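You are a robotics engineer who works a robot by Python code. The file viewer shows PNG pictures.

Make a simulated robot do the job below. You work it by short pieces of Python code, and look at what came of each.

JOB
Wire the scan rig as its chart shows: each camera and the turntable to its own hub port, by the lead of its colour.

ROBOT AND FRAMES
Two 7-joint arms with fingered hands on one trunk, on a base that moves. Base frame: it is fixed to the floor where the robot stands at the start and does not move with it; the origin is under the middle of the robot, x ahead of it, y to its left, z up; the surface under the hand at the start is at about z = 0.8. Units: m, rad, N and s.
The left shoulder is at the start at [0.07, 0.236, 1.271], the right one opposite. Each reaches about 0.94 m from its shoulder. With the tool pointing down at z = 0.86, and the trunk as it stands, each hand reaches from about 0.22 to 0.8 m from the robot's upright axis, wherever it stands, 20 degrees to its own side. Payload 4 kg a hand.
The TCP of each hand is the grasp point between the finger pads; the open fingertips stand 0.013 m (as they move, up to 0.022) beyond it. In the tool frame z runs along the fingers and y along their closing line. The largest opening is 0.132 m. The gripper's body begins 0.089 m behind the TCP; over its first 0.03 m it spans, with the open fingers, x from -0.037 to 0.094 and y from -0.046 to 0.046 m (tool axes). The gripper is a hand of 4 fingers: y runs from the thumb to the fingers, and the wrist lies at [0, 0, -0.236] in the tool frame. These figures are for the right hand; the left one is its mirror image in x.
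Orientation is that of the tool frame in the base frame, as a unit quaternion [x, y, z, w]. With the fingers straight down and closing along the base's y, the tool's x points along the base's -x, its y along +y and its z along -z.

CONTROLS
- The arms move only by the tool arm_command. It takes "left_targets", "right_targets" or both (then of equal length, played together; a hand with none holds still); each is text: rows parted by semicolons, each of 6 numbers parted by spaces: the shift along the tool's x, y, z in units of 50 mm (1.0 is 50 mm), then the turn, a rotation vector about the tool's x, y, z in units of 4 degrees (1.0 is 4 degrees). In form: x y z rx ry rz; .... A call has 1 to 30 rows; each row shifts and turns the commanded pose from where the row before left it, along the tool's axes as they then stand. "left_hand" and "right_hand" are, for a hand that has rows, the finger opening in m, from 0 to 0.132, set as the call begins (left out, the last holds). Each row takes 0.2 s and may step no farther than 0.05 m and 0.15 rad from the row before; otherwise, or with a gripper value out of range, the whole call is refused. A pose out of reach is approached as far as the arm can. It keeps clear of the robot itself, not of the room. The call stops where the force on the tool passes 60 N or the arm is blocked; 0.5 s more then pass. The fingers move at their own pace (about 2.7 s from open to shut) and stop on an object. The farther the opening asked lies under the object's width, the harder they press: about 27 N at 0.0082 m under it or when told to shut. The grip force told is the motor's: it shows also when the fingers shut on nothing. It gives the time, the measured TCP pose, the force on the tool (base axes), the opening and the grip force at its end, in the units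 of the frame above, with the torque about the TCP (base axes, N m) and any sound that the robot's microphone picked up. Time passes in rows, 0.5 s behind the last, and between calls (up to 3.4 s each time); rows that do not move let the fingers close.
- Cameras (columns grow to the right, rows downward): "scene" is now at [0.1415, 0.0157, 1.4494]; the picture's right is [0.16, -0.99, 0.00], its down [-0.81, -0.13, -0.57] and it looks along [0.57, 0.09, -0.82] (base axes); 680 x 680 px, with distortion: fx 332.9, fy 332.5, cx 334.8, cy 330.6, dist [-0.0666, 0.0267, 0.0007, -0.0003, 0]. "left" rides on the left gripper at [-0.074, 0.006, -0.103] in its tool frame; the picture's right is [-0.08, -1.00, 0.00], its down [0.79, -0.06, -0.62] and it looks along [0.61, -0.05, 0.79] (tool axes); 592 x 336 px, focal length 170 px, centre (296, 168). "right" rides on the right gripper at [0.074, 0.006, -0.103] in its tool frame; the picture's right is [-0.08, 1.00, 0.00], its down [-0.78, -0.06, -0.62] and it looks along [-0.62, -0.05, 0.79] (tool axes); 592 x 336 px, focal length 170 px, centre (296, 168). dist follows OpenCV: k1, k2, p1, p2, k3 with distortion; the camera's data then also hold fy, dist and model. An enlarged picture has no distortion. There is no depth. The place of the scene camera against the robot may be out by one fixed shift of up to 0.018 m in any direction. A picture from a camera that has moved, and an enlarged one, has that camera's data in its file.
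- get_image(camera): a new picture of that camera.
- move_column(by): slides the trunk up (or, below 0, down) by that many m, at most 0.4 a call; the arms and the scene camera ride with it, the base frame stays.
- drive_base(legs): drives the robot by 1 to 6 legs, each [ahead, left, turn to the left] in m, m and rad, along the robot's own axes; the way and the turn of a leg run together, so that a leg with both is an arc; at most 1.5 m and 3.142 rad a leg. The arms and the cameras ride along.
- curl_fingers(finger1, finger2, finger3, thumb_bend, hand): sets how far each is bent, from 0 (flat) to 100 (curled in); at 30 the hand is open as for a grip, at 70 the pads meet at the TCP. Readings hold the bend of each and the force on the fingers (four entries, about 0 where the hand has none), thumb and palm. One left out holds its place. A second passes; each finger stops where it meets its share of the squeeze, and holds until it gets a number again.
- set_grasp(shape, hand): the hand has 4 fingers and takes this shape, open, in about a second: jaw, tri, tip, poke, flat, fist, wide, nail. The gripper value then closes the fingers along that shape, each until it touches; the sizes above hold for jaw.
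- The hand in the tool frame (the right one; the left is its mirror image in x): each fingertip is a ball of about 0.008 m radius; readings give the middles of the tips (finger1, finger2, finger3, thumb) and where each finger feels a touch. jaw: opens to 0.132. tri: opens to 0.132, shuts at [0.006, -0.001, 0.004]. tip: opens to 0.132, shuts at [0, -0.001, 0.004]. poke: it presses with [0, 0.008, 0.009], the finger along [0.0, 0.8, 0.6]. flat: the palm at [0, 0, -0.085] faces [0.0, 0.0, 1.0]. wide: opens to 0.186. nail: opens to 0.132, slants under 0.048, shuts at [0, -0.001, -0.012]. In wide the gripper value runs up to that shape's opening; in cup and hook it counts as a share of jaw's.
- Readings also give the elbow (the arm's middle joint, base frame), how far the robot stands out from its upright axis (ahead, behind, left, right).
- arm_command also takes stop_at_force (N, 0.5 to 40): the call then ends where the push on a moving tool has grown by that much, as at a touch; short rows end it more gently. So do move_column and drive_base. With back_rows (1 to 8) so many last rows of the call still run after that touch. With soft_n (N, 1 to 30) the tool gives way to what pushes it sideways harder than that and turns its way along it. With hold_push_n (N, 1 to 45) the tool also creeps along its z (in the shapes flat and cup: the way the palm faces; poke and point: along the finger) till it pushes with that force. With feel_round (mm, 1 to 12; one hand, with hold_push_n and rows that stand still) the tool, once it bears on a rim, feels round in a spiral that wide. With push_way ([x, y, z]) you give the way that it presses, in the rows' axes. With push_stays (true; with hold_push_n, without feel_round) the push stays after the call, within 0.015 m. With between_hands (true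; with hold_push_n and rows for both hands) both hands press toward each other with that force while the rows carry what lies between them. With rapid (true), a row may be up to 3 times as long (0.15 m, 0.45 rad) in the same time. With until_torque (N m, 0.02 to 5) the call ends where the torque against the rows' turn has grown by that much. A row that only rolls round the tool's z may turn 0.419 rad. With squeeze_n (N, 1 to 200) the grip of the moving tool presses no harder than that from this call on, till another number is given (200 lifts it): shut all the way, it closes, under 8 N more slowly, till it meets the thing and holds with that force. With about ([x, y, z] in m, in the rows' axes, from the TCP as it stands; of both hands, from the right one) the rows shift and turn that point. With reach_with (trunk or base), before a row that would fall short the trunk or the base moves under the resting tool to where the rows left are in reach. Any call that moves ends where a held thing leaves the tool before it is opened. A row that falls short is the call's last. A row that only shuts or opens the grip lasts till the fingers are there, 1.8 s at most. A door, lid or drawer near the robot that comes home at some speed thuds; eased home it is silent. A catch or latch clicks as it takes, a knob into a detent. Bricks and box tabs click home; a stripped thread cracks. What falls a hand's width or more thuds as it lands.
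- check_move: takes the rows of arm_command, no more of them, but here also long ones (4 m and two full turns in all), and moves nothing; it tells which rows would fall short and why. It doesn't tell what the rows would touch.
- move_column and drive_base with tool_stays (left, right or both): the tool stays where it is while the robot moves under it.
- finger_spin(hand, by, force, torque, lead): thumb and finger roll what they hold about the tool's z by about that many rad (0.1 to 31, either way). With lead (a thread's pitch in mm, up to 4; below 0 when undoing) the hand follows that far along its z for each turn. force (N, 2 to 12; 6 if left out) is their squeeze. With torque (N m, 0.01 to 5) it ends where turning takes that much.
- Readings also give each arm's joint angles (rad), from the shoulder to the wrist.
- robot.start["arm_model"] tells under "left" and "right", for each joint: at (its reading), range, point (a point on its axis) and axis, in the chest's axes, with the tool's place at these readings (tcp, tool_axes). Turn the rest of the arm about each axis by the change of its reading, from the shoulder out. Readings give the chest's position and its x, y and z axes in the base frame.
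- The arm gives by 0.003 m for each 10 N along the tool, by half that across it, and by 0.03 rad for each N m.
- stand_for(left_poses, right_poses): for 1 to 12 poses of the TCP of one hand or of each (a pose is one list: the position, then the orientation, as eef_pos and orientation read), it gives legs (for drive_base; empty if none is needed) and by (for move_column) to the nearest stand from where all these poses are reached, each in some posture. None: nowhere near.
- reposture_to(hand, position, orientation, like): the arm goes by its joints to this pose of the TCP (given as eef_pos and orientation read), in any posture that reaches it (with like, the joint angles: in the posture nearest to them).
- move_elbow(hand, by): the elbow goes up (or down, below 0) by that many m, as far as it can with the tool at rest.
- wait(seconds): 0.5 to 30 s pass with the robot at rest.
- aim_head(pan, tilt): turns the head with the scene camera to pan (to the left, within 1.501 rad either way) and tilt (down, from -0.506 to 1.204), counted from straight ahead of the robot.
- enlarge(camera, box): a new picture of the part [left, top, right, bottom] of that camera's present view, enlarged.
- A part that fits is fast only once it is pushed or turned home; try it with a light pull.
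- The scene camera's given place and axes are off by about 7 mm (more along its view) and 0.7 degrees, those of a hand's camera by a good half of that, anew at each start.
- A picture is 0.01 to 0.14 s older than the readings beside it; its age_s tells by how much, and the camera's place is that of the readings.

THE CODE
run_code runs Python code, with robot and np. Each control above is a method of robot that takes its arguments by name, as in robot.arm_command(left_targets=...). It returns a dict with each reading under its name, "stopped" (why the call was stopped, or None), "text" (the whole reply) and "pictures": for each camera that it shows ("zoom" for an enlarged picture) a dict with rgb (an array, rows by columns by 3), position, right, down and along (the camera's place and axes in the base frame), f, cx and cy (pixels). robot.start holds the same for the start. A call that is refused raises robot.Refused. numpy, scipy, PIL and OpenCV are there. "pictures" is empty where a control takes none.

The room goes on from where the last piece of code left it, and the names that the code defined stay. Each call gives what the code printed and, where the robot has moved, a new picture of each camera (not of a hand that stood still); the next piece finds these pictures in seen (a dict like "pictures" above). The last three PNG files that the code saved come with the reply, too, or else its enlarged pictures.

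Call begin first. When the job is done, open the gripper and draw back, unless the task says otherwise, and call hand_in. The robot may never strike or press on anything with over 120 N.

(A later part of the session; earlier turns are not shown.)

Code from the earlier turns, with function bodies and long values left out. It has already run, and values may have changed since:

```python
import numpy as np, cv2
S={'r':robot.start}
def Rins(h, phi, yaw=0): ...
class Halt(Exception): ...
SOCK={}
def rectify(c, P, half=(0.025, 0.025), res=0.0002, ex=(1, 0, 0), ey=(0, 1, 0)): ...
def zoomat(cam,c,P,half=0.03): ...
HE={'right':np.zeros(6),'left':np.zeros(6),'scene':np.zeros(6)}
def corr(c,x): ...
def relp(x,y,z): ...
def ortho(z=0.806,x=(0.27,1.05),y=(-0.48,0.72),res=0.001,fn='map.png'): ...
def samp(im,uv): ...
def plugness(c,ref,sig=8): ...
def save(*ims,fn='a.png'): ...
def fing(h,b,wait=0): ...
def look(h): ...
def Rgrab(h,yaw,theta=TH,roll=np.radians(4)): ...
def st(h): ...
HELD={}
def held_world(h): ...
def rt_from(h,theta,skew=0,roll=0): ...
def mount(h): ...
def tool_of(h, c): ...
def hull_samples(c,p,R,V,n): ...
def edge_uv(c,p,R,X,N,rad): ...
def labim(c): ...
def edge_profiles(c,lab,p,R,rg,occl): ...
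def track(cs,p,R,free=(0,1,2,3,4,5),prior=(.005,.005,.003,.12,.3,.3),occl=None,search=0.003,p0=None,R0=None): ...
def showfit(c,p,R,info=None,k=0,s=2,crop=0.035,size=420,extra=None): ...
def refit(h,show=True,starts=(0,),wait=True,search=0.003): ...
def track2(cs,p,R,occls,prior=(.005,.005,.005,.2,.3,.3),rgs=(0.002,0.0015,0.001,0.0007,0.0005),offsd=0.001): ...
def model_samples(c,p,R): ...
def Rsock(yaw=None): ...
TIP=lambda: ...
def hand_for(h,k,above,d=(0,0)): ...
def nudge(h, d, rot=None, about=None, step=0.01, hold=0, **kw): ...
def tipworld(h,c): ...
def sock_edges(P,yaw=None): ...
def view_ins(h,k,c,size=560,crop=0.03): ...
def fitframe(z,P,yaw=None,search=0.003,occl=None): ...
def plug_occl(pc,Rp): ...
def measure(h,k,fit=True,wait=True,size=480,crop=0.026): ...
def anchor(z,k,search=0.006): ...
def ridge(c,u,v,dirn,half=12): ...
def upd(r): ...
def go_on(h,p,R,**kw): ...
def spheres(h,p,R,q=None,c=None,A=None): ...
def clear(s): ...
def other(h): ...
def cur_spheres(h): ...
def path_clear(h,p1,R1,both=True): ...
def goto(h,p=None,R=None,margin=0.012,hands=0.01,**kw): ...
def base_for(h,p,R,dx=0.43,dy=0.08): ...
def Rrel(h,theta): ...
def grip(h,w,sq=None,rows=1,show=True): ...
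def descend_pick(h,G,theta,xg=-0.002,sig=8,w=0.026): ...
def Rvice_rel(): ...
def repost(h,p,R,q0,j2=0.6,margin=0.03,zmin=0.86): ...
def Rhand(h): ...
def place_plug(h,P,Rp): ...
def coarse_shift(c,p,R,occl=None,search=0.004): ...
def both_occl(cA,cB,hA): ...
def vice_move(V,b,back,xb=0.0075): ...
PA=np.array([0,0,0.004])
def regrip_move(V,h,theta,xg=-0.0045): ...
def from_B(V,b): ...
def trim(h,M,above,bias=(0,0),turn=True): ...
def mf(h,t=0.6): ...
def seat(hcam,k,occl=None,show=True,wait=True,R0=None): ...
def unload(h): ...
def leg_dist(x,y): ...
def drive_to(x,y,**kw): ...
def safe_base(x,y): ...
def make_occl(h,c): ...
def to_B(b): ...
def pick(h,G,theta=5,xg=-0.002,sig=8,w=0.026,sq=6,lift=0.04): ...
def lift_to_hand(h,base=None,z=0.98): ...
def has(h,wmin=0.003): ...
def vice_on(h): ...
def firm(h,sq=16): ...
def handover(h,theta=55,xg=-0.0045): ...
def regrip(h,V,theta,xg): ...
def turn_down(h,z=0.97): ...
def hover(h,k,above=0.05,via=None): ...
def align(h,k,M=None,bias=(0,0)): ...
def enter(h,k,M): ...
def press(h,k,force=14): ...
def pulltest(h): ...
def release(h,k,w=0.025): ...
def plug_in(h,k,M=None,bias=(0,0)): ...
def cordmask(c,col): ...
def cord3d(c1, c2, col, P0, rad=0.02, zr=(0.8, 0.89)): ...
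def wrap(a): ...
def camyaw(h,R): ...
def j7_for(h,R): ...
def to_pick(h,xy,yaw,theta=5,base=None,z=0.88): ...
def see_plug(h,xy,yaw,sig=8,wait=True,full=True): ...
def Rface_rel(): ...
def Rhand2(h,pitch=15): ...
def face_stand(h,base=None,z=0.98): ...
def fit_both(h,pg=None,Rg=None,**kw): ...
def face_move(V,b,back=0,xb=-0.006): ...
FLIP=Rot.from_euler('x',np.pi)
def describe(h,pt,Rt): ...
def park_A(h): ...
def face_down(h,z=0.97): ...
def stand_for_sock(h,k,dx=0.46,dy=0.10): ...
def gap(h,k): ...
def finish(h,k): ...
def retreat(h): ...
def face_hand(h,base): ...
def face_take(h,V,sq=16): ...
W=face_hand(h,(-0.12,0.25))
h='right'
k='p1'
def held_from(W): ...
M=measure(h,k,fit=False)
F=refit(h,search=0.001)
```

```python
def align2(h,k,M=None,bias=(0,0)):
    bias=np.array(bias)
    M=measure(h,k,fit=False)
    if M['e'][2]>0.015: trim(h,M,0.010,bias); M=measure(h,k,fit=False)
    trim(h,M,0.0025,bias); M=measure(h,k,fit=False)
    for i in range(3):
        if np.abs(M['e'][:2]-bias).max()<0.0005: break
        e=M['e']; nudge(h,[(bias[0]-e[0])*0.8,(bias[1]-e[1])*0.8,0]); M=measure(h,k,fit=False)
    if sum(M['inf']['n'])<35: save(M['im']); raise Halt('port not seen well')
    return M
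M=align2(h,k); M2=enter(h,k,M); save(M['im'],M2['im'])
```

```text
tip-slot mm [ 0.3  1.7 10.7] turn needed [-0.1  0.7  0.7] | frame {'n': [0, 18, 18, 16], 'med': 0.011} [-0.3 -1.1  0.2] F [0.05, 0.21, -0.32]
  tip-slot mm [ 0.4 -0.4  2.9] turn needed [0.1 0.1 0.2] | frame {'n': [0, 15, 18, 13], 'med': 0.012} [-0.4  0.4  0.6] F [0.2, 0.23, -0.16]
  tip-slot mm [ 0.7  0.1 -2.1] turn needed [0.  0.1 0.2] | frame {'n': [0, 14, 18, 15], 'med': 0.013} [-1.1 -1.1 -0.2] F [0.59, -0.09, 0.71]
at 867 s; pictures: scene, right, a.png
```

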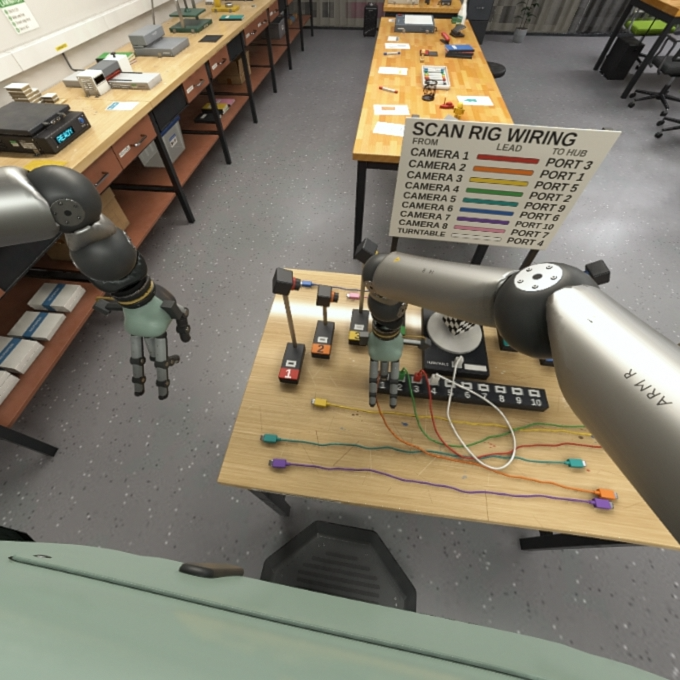

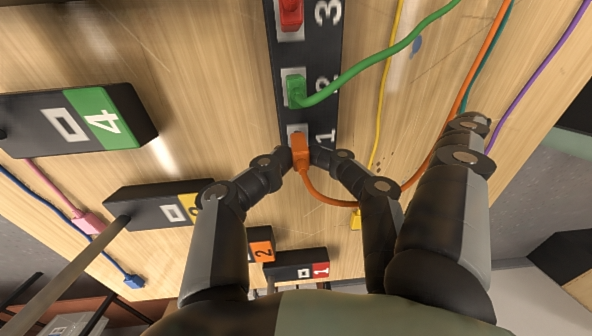

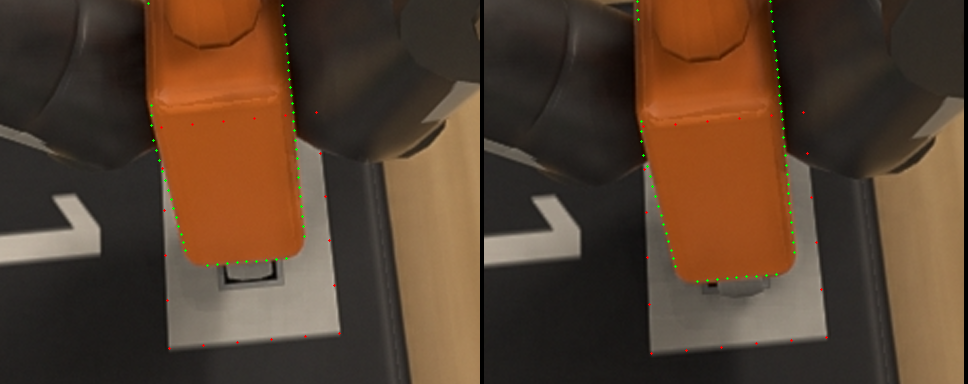

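```python
nudge(h,[0,0,0.002],step=0.002); nudge(h,[-0.0008,0.0017,0],step=0.002); M=measure(h,k,fit=False,crop=0.016); 
r=nudge(h,[0,0,-0.007],step=0.001,stop_at_force=3); print(r['stopped']); M2=measure(h,k,fit=False,crop=0.016); save(M['im'],M2['im'])
```

```text
tip-slot mm [-0.4  1.3 -0.3] turn needed [0.1 0.1 0.2] | frame {'n': [0, 15, 18, 12], 'med': 0.014} [-1.  -0.9  0.4] F [-0.33, 0.05, -0.5]
stopped in row 5 (right hand): the force on the tool changed by as much as was asked; the commanded pose now lies on the row's line, as far along as the tool got
  tip-slot mm [-0.   1.6 -2.6] turn needed [0.1 0.2 0.4] | frame {'n': [0, 15, 18, 14], 'med': 0.01} [-0.8 -0.9  0.2] F [0.04, 0.16, 0.9]
at 871 s; pictures: scene, a.png
```

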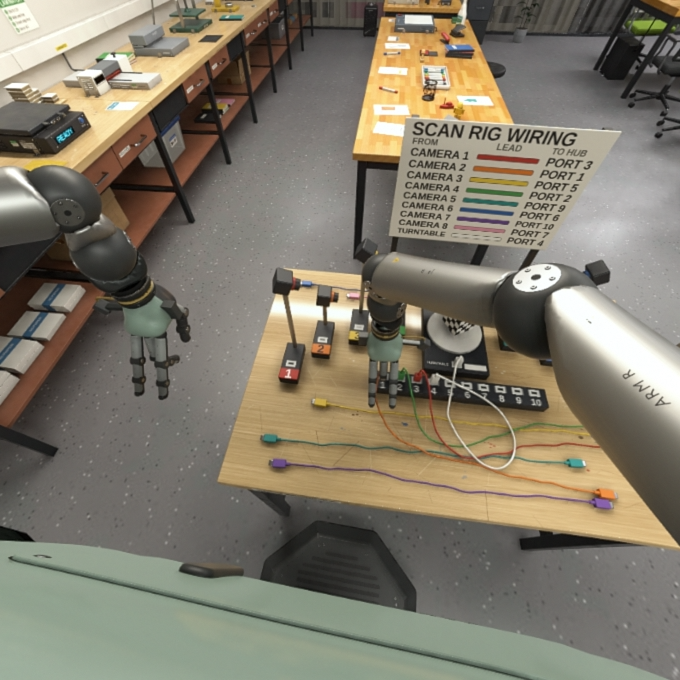

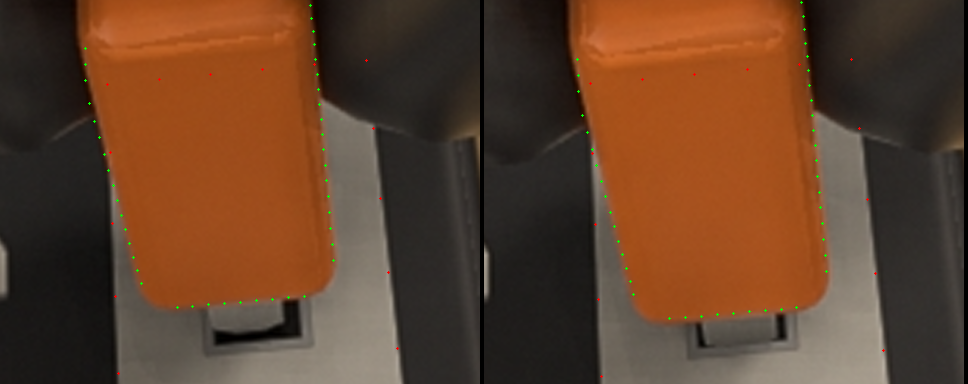

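```python
r=nudge(h,[0,0,-0.008],step=0.001,stop_at_force=7); print(r['stopped'] is not None); M2=measure(h,k,fit=False,crop=0.016); save(M2['im'],fn='b.png')
if M2['e'][2]<-0.0045: finish(h,k)
```

```text
True
  tip-slot mm [ 0.2  1.1 -3.5] turn needed [0.1 0.  0.3] | frame {'n': [0, 14, 18, 14], 'med': 0.013} [-1.2 -0.1  0.5] F [0.26, 0.51, 1.6]
at 873 s; pictures: scene, b.png
```

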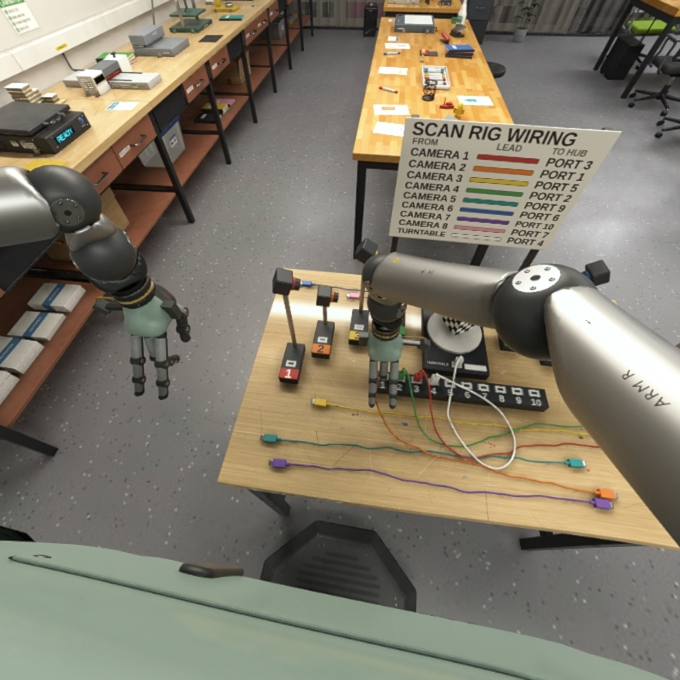

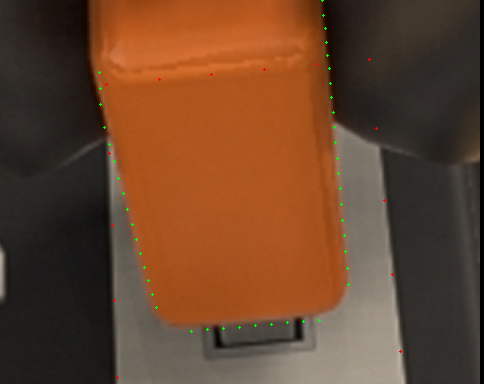

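```python
finish(h,k)
```

```text
tip-slot mm [  1.2   1.3 -11.2] turn needed [0.1 0.1 0.3] | frame {'n': [0, 12, 18, 13], 'med': 0.011} [-0.7 -0.2  0.7] F [-2.79, -2.28, 13.15]
  pull [-0.19 -0.22 -4.19]
  tip-slot mm [  0.8   0.9 -11.3] turn needed [0.  0.2 0.3] | frame {'n': [0, 11, 18, 12], 'med': 0.009} [-0.8 -0.   1.6] F [-1.06, -1.02, 11.88]
at 894 s; pictures: scene, right, a.png
```

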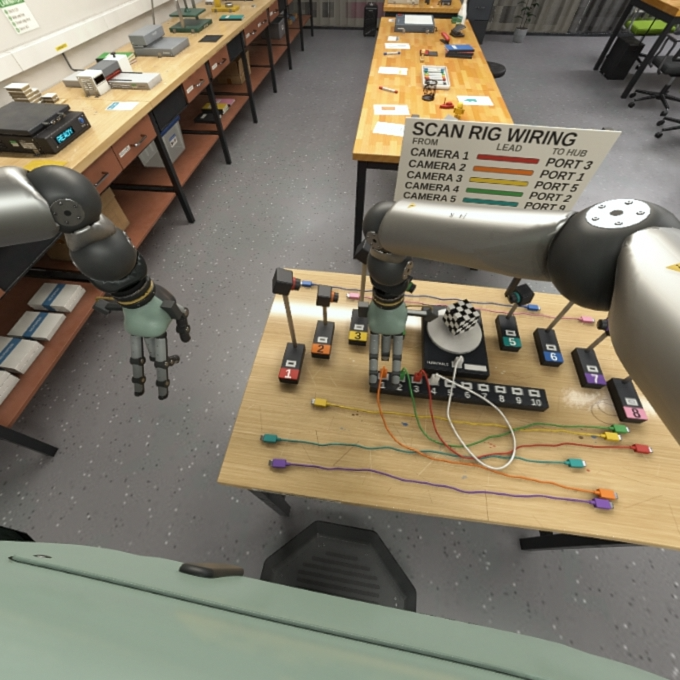

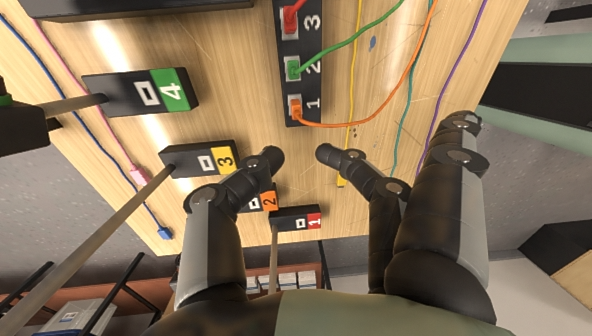

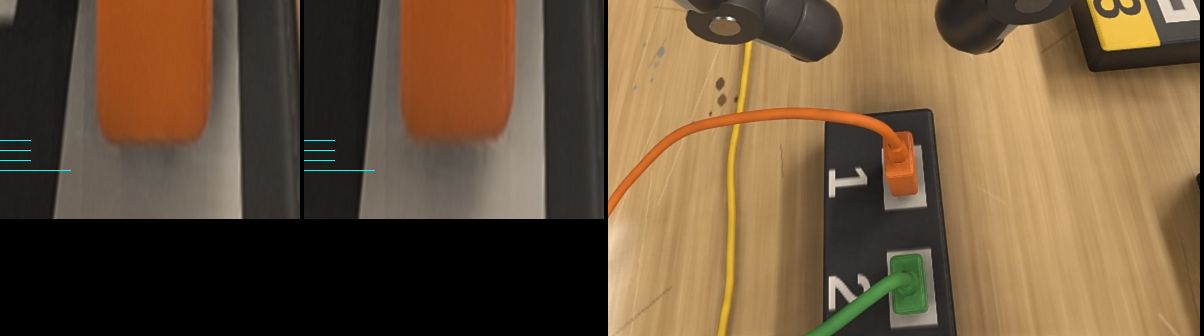

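```python
c=look(h); 
z1=corr(zoomat(h,c,SOCK['p1']+[0,0,0.012],0.03),HE[h]); z2=corr(zoomat(h,c,SOCK['p2']+[0,0,0.012],0.03),HE[h])
for z,kk in((z1,'p1'),(z2,'p2')):
    pc=SOCK[kk]+[0,0,0.0155]
    P,inf=fitframe(z,SOCK[kk],occl=plug_occl(pc,Rsock())); p_,R_,info=track([z],P+[0,0,0.0155],Rsock(),search=0.003)
    print(kk,(P-SOCK[kk]).round(4),inf,'plug-frame',((p_-P)*1000).round(1),np.degrees((R_*Rsock().inv()).as_rotvec()).round(1),info['inl'],info['tot'])
save(z1['rgb'][::-1,::-1],z2['rgb'][::-1,::-1])
```

```text
p1 [-0.0009 -0.0004 -0.0001] {'n': [0, 18, 18, 18], 'med': 0.01} plug-frame [ 0.1  1.1 16.6] [-3.1 -0.4  0.2] 62 66
p2 [-0.001  -0.0005 -0.0004] {'n': [0, 18, 18, 13], 'med': 0.011} plug-frame [ 0.   0.1 13. ] [-0.  -0.3  0.5] 60 60
at 895 s; pictures: scene, a.png
```

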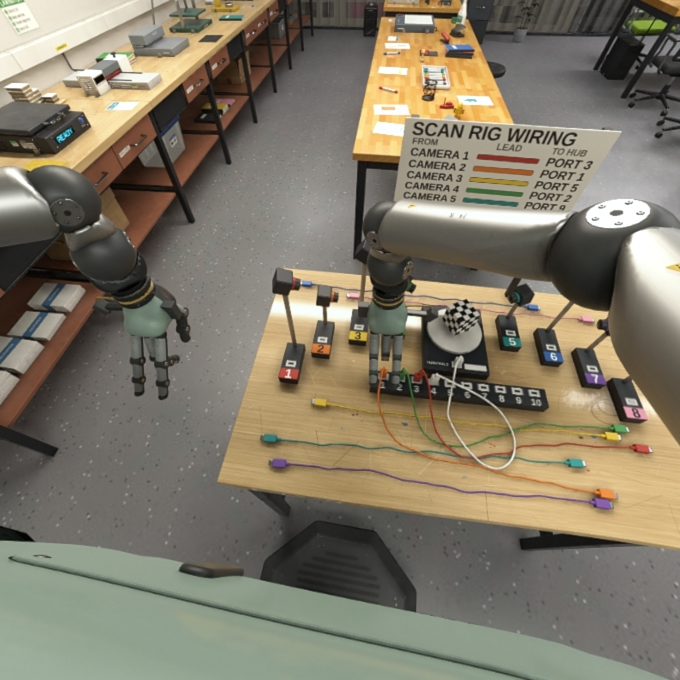

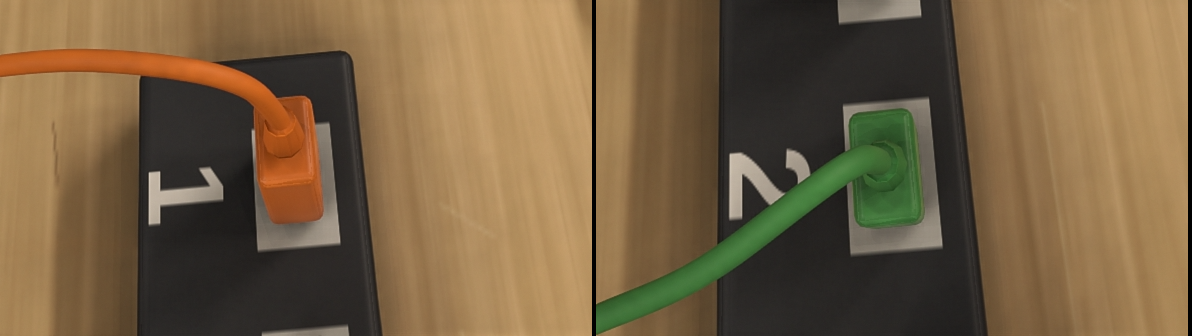

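```python
retreat('right'); drive_to(-0.20,0.38)
h='right'; R=Rins(h,np.radians(55),0)
goto(h,relp(0.55,-0.12,1.0),R); goto(h,[0.45,0.26,0.895],R,step=0.02)
c=look(h); print(c['position'])
def sideview(h,c,ks,half=(0.028,0.02),res=0.00012):
    ims=[]
    for k in ks:
        z=corr(zoomat(h,c,SOCK[k]+[0,0,0.015],0.034),HE[h]); v=z['position']-SOCK[k]; v[2]=0; v/=np.linalg.norm(v)
        im,_=rectify(z,SOCK[k]+v*0.006+[0,0,0.016],half,res,(0,0,1),np.cross(v,[0,0,1])); ims.append(im)
    return ims
save(*sideview(h,c,['p1','p2','p3','p4']))
```

```text
base [-0.2004, 0.3818, 0.007] None
[0.3267 0.2609 0.8941]
at 906 s; pictures: scene, right, left, a.png
```

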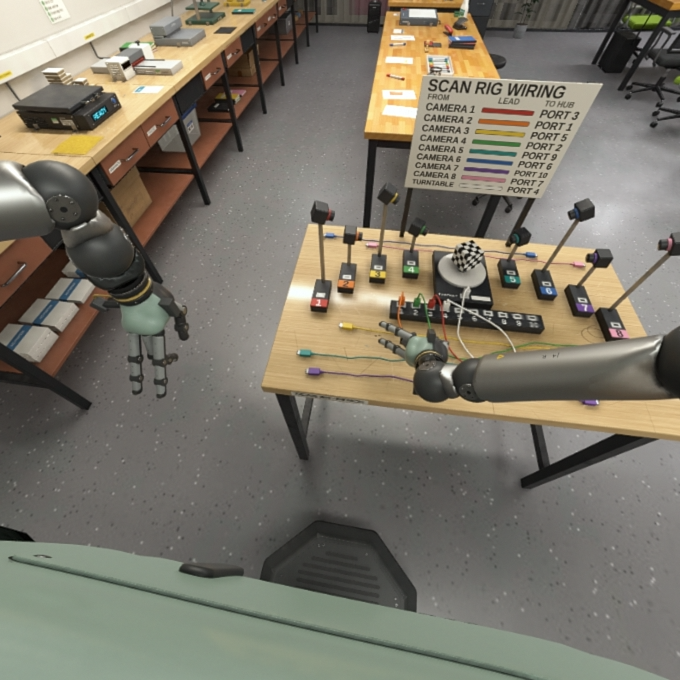

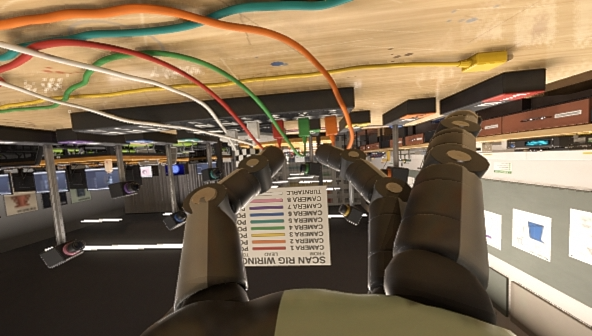

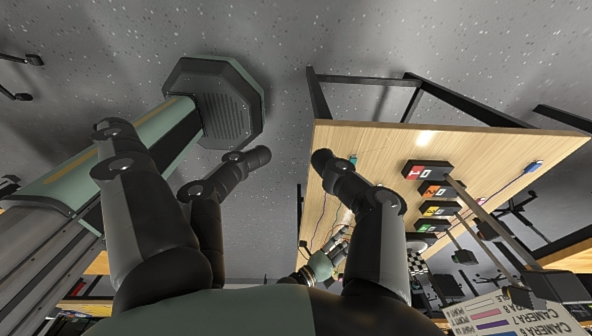

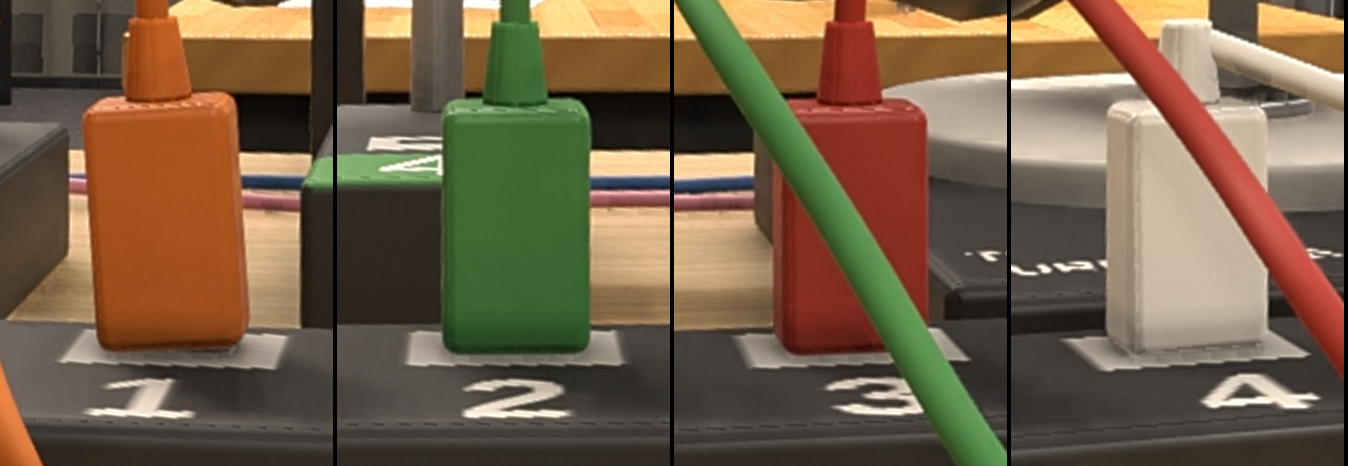

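```python
goto(h,[0.42,0.26,0.98],step=0.02)
Rt=Rface_rel().inv()*FLIP; HELD[h]=(PA-Rt.apply([-0.007,0,0]),Rt)
p,R=hand_for(h,'p1',0.09); goto(h,relp(0.52,-0.10,1.0),R); grip(h,0.028,show=False)
drive_to(*stand_for_sock(h,'p1'))
goto(h,*hand_for(h,'p1',0.07,d=(0,-0.012)),step=0.02); goto(h,*hand_for(h,'p1',0.025,d=(0,-0.012)),step=0.015,margin=0.004)
c=look(h); z=corr(zoomat(h,c,SOCK['p1']+[0,0,0.03],0.06),HE[h]); save(z['rgb'][::-1,::-1])
```

```text
base [0.041, 0.347, -0.008] None
at 919 s; pictures: scene, right, left, a.png
```

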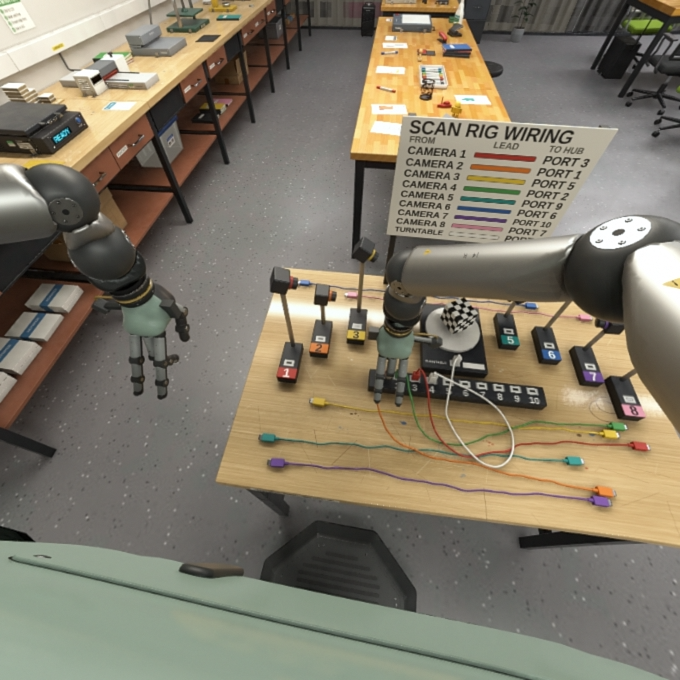

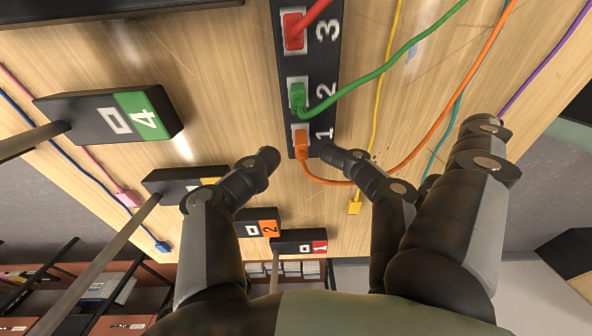

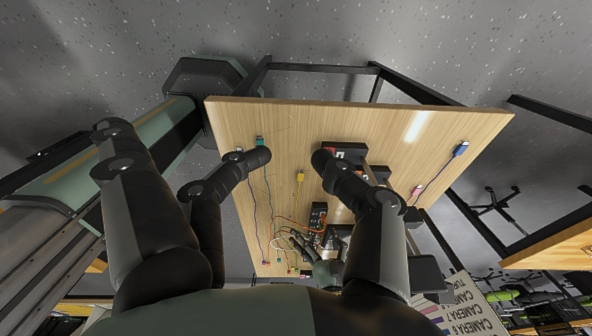

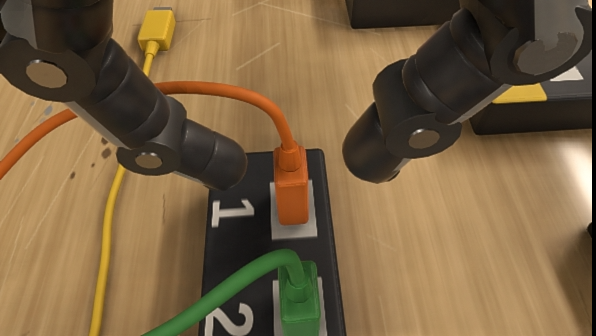

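```python
goto(h,*hand_for(h,'p1',-0.008,d=(0,-0.009)),step=0.01,margin=0.0); goto(h,*hand_for(h,'p1',-0.008,d=(0,0.0)),step=0.005,margin=0.0)
c=look(h); z=corr(zoomat(h,c,SOCK['p1']+[0,0,0.015],0.034),HE[h])
P,inf=fitframe(z,SOCK['p1'],occl=plug_occl(SOCK['p1']+[0,0,0.0155],Rsock())); p_,R_,info=track([z],P+[0,0.001,0.0155],Rsock(),search=0.002,occl=make_occl(h,c))
tp,tR=tool_of(h,c); print('pinch - socket',((tp+tR.apply(PA)-P)*1000).round(1),'plug',((p_-P)*1000).round(1),np.degrees((R_*Rsock().inv()).as_rotvec()).round(1),S['r'][h+'_mean force'])
save(z['rgb'][::-1,::-1])
```

```text
pinch - socket [ 0.7 -0.5 21.7] plug [-0.   0.7 16.4] [-1.2 -0.4 -0.1] [0.29, -0.06, -0.14]
at 921 s; pictures: scene, right, a.png
```

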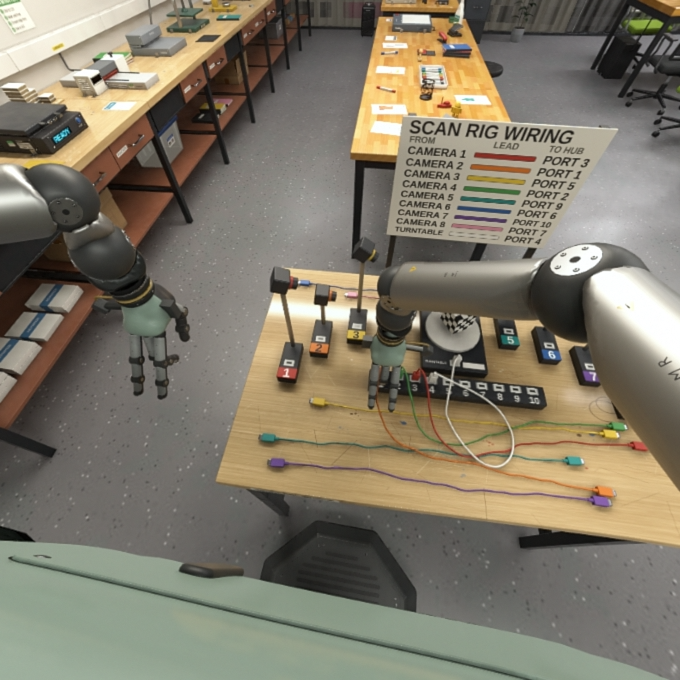

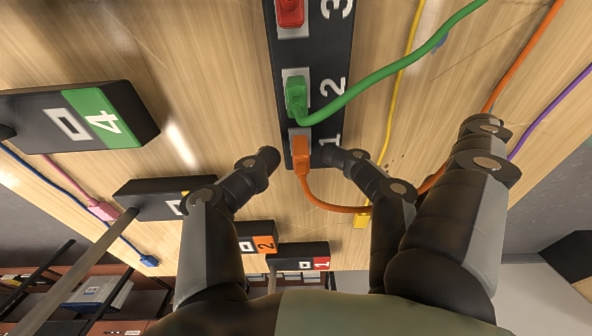

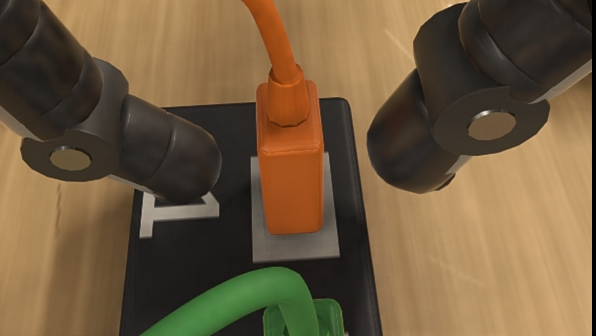

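```python
nudge(h,[-0.0005,0.001,0],step=0.002)
grip(h,0.0,sq=8,rows=4,show=False); grip(h,0.0,sq=12,rows=3,show=False); grip(h,0.0,sq=16,rows=4); upd(robot.curl_fingers(finger1=0,finger3=0,hand=h))
print('f0',mf(h,0.5)); g0=gap(h,'p1')
nudge(h,[0,-0.0015,-0.002],step=0.001); print('f1',mf(h,0.5)); g1=gap(h,'p1')
r=nudge(h,[0,0,-0.010],step=0.001,stop_at_force=10); f=mf(h,0.5); print('f2',f)
if f[2]<11: nudge(h,[0,0,-min(0.005,(13-f[2])*0.0006)],step=0.001); print('f3',mf(h,0.5))
g2=gap(h,'p1'); save(g0,g1,g2)
```

```text
grip right t 926.3 w 0.006 g 16.2 tips [0.0005, 0.0113, 0.0051] [0.0002, -0.0129, 0.0023] ff [0.0, 14.7, 0.1, 0.1, 15.0, 0.0] F [0.3, 0.7, 0.2]
f0 [ 0.25 -0.25 -0.06]
f1 [-0.88  1.06  2.73]
f2 [ 0.49 -0.28  2.78]
f3 [-0.38 -0.43 12.35]
at 934 s; pictures: scene, right, a.png
```

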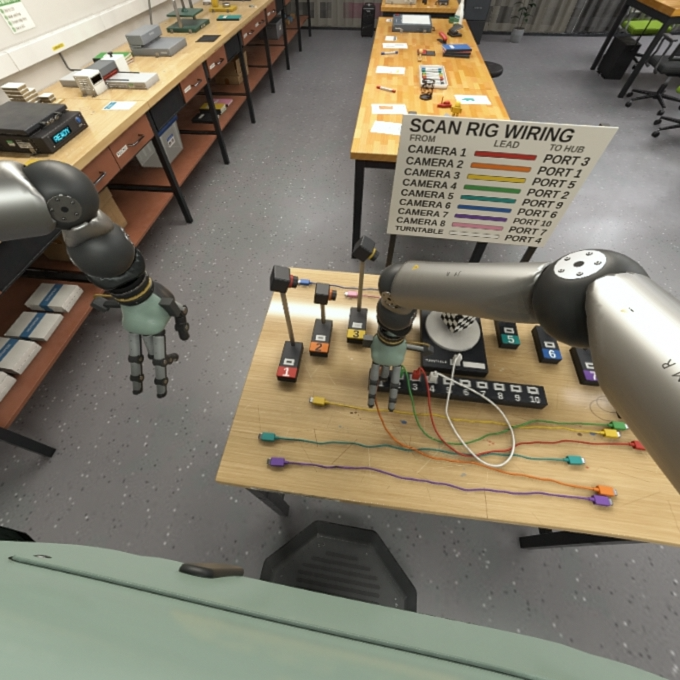

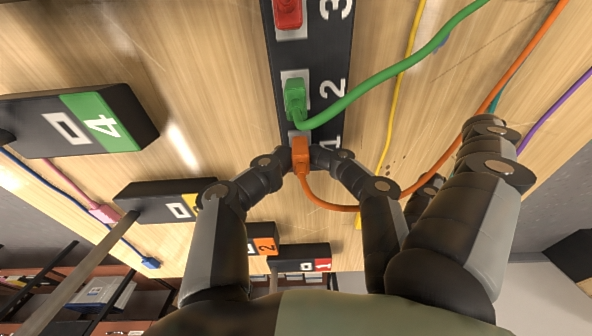

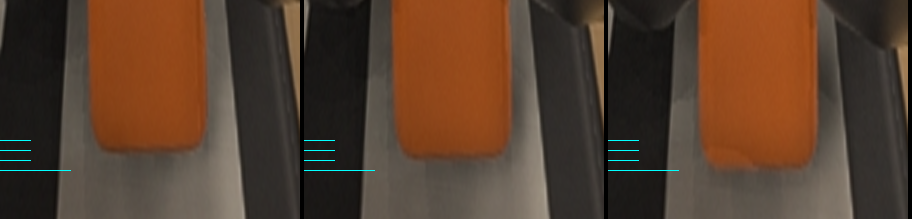

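```python
i2,i3=release(h,'p1',0.022); save(i2,i3)
c=look(h); z=corr(zoomat(h,c,SOCK['p1']+[0,0,0.012],0.03),HE[h])
P,inf=fitframe(z,SOCK['p1'],occl=plug_occl(SOCK['p1']+[0,0,0.0155],Rsock())); p_,R_,info=track([z],P+[0,0,0.0155],Rsock(),search=0.002); print(((p_-P)*1000).round(1),np.degrees((R_*Rsock().inv()).as_rotvec()).round(1),info['inl'],info['tot'])
```

```text
[ 0.1 -0.6 17.1] [ 0.7 -0.3 -0.4] 50 57
at 945 s; pictures: scene, right, a.png
```

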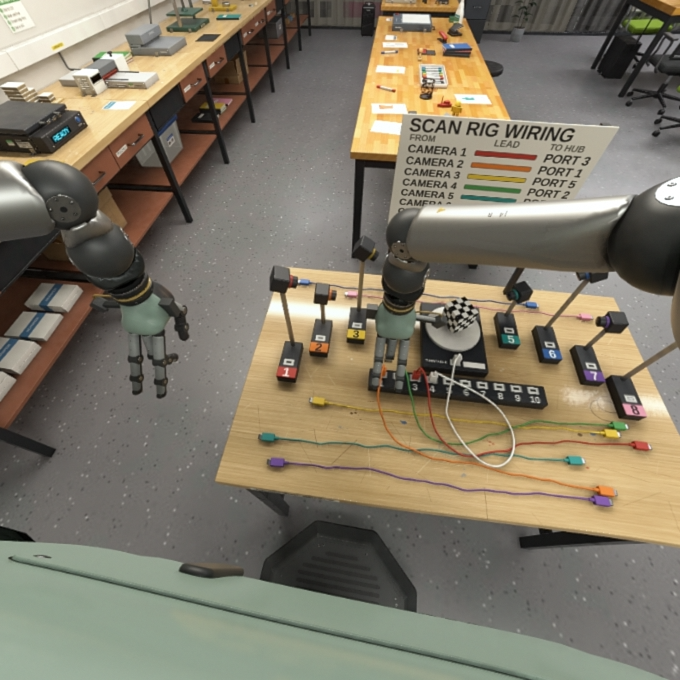

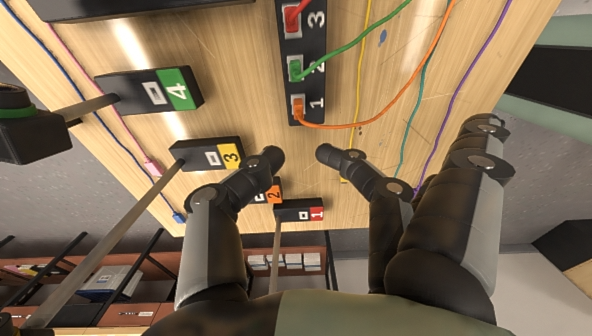

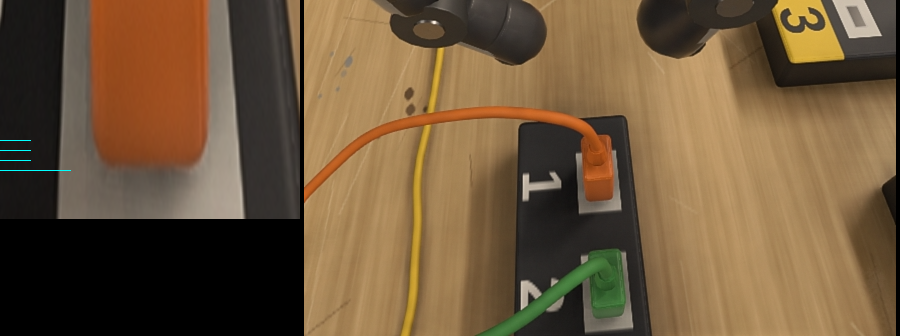

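```python
retreat('right'); drive_to(-0.02,0.33); goto('right',relp(0.45,-0.30,1.05))
h='left'; to_pick(h,(0.519,0.459),np.radians(90)); G=see_plug(h,(0.519,0.459),np.radians(88),full=False); save(G['im'])
```

```text
base [-0.0209, 0.3271, 0.004] None
base [0.0275, 0.2995, 0.004] None
  q [ 1.45  0.38 -2.16  1.56 -1.01 -0.14 -0.38] elbow [ 0.3931  0.3399 -0.0556]
  plug [0.5185 0.4545 0.8052] yaw 89.0 fit 79/100 0.054
at 959 s; pictures: scene, right, left, a.png
```

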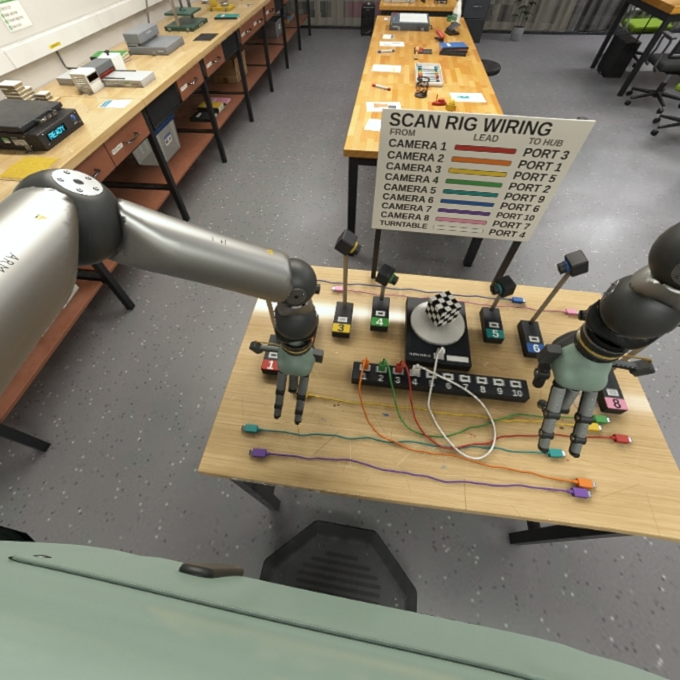

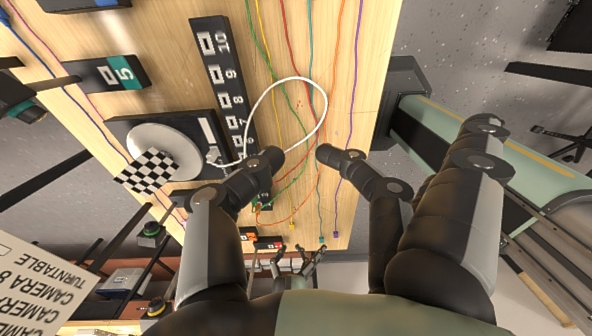

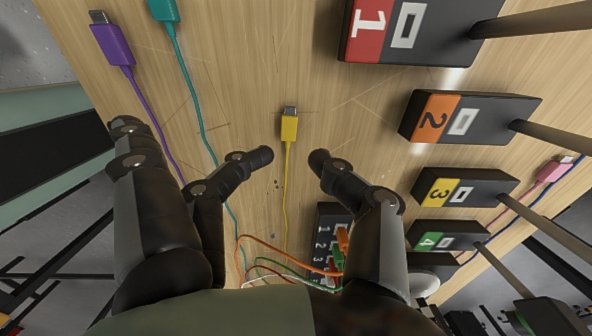

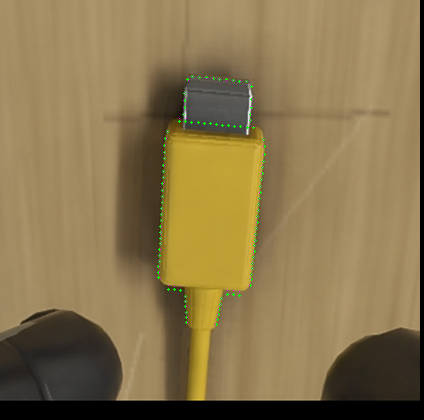

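```python
print(S['r']['left_fingertips'])
F=pick(h,G,xg=-0.002,lift=0.012)
def put_down(h):
    r=nudge(h,[0,0,-0.02],step=0.002,stop_at_force=2); nudge(h,[0,0,0.001]); grip(h,0.026,rows=3,show=False); nudge(h,[0,0,0.06],step=0.015)
nudge(h,[-0.02,0.06,0],step=0.008); put_down(h)
o=ortho(x=(0.28,0.72),y=(-0.45,0.66))
```

```text
[[-0.0228, 0.099, -0.0092], [0.0004, 0.0213, 0.0059], [0.0228, 0.1033, -0.0116], [-0.0005, -0.0226, 0.0035]]
  plug [0.5182 0.4547 0.8052] yaw 88.9 fit 79/101 0.029
  touch True [0.23 0.55 0.46] [None, [0.0053, 0.0201, 0.0154], None, None]
  plug [0.5179 0.4548 0.8052] yaw 88.9 fit 78/99 0.038
  in tool [-0.0018  0.0002  0.0097] theta 4.8 skew 0.3 roll 0.0 tips (mm) [[-2.7, 20.9, 3.5], [-2.0, -22.8, 6.1]]
  grip left t 966.7 w 0.0141 g 6.3 tips [-0.0005, 0.0134, 0.0049] [-0.0004, -0.0173, 0.0035] ff [0.1, 5.4, 0.0, 0.1, 5.5, 0.1] F [-0.1, 0.6, -0.3]
  fit 53/73 0.036  in tool [-0.002  -0.0007  0.0098] theta 1.7 skew 0.4 roll 0.7 tips (mm) [[-1.6, 14.0, 5.0], [-1.9, -16.7, 6.1]]
at 976 s; pictures: scene, left, a.png, map.png
```

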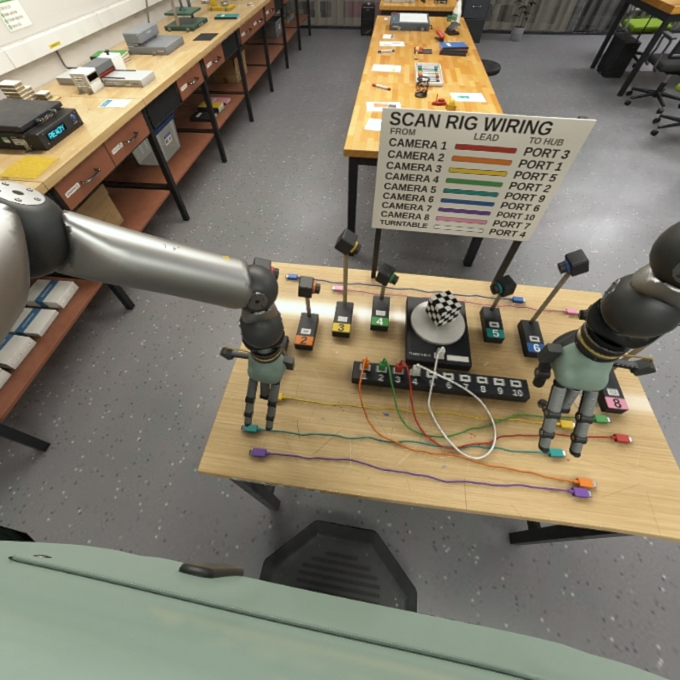

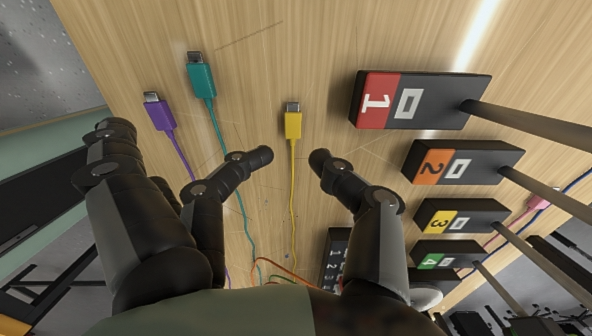

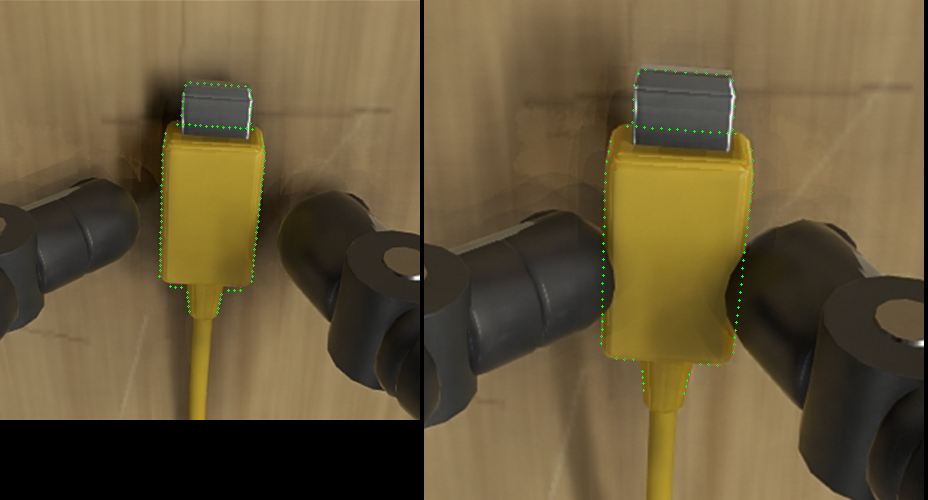

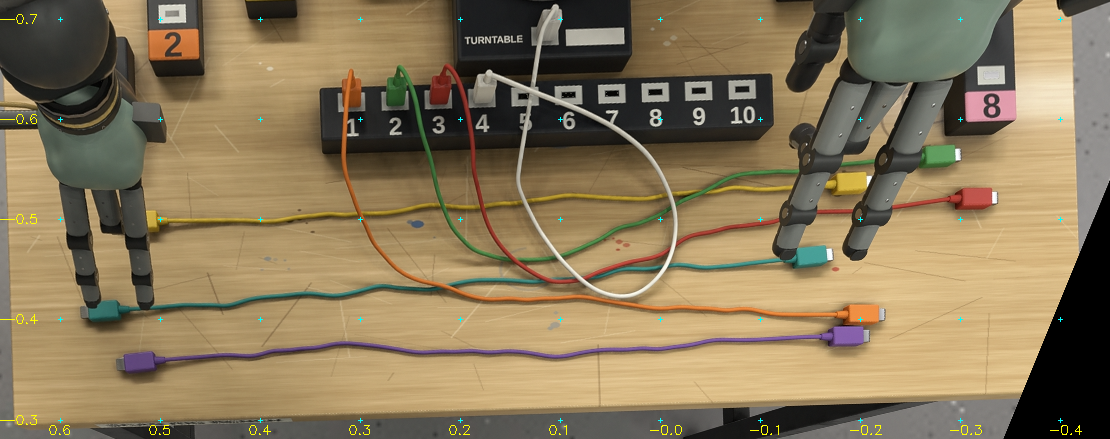

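```python
goto('left',[0.45,0.52,1.0]); drive_to(-0.06,0.0); to_B('left')
h='right'; to_pick(h,(0.563,-0.275),np.radians(-90)); G=see_plug(h,(0.563,-0.279),np.radians(-88),full=False); save(G['im'])
```

```text
base [-0.0591, 0.001, 0.0] None
base [0.0704, -0.1205, 0.003] None
  q [ 1.45  0.38 -2.15  1.56 -1.03 -0.14 -0.38] elbow [ 0.3902  0.3403 -0.0541]
  plug [ 0.565  -0.2765  0.8052] yaw -87.0 fit 81/103 0.047
at 994 s; pictures: scene, right, left, a.png
```

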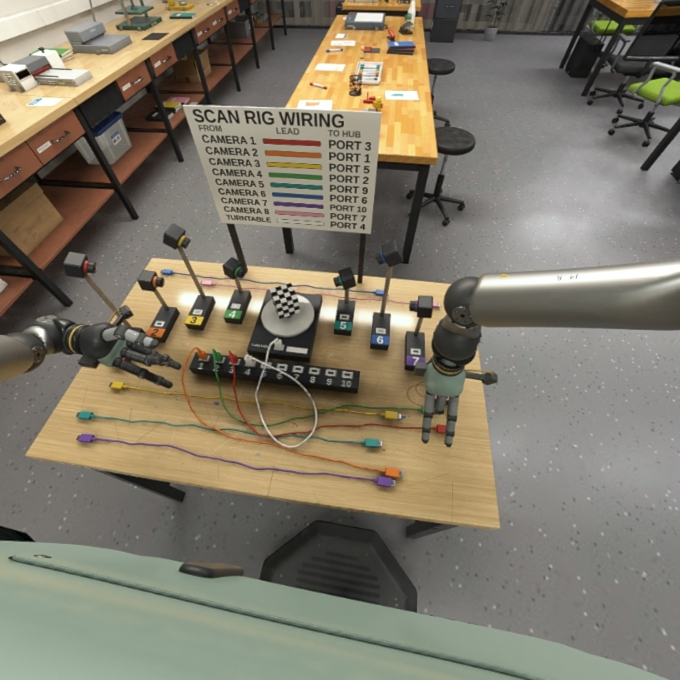

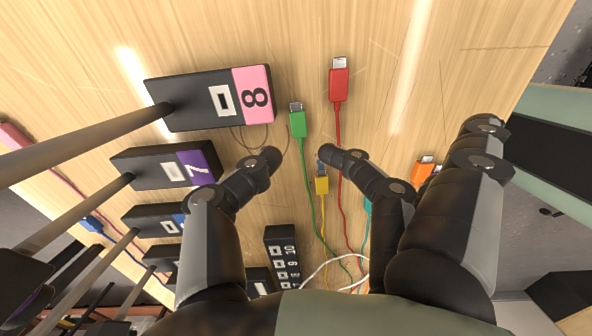

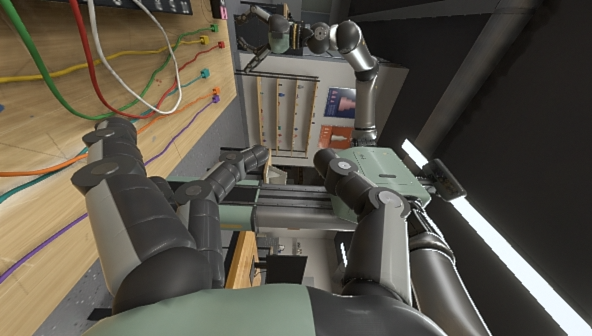

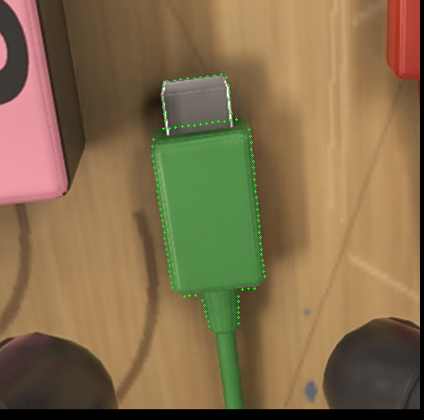

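```python
c=G['c']; z=corr(zoomat(h,c,[0.59,-0.285,0.82],0.05),HE[h])
im,bk=rectify(z,[0.59,-0.285,0.829],(0.04,0.05),0.0002); im=im.copy()
for gy in np.arange(-0.32,-0.25,0.01):
    cc=int((-0.235-gy)/0.0002); cv2.line(im,(cc,0),(cc,12),(0,255,255),1); cv2.putText(im,'%.2f'%gy,(cc-22,26),0,0.4,(0,255,255),1)
save(im)
```

```text
at 994 s; pictures: a.png
```

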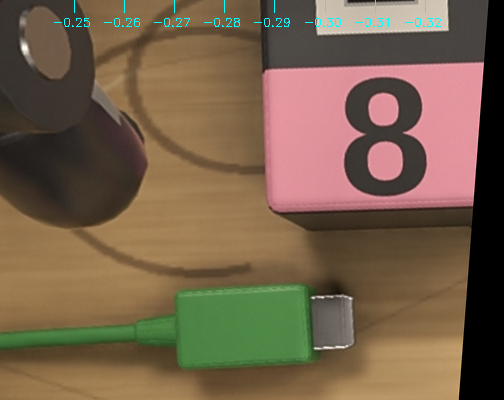

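```python
F=pick(h,G,xg=-0.006,w=0.024)
```

```text
plug [ 0.5631 -0.2765  0.8052] yaw -86.8 fit 80/101 0.058
  touch True [ 0.13 -0.06  0.12] None
  plug [ 0.5641 -0.2758  0.8052] yaw -86.9 fit 65/103 0.111
  in tool [0.0045 0.0004 0.0111] theta 5.3 skew 0.1 roll 0.0 tips (mm) [[-5.8, -19.3, 5.3], [-5.6, 21.4, 7.4]]
  grip right t 1002.5 w 0.0144 g 6.1 tips [0.0004, 0.0135, 0.0058] [-0.0005, -0.017, 0.0042] ff [0.1, 5.2, 0.0, 0.0, 7.2, 0.1] F [1.6, 0.1, 1.4]
  fit 64/77 0.038  in tool [ 0.0051 -0.0002  0.0107] theta 2.5 skew 0.4 roll 0.1 tips (mm) [[-5.4, -15.6, 5.5], [-6.0, 16.7, 6.3]]
at 1005 s; pictures: scene, right, a.png
```

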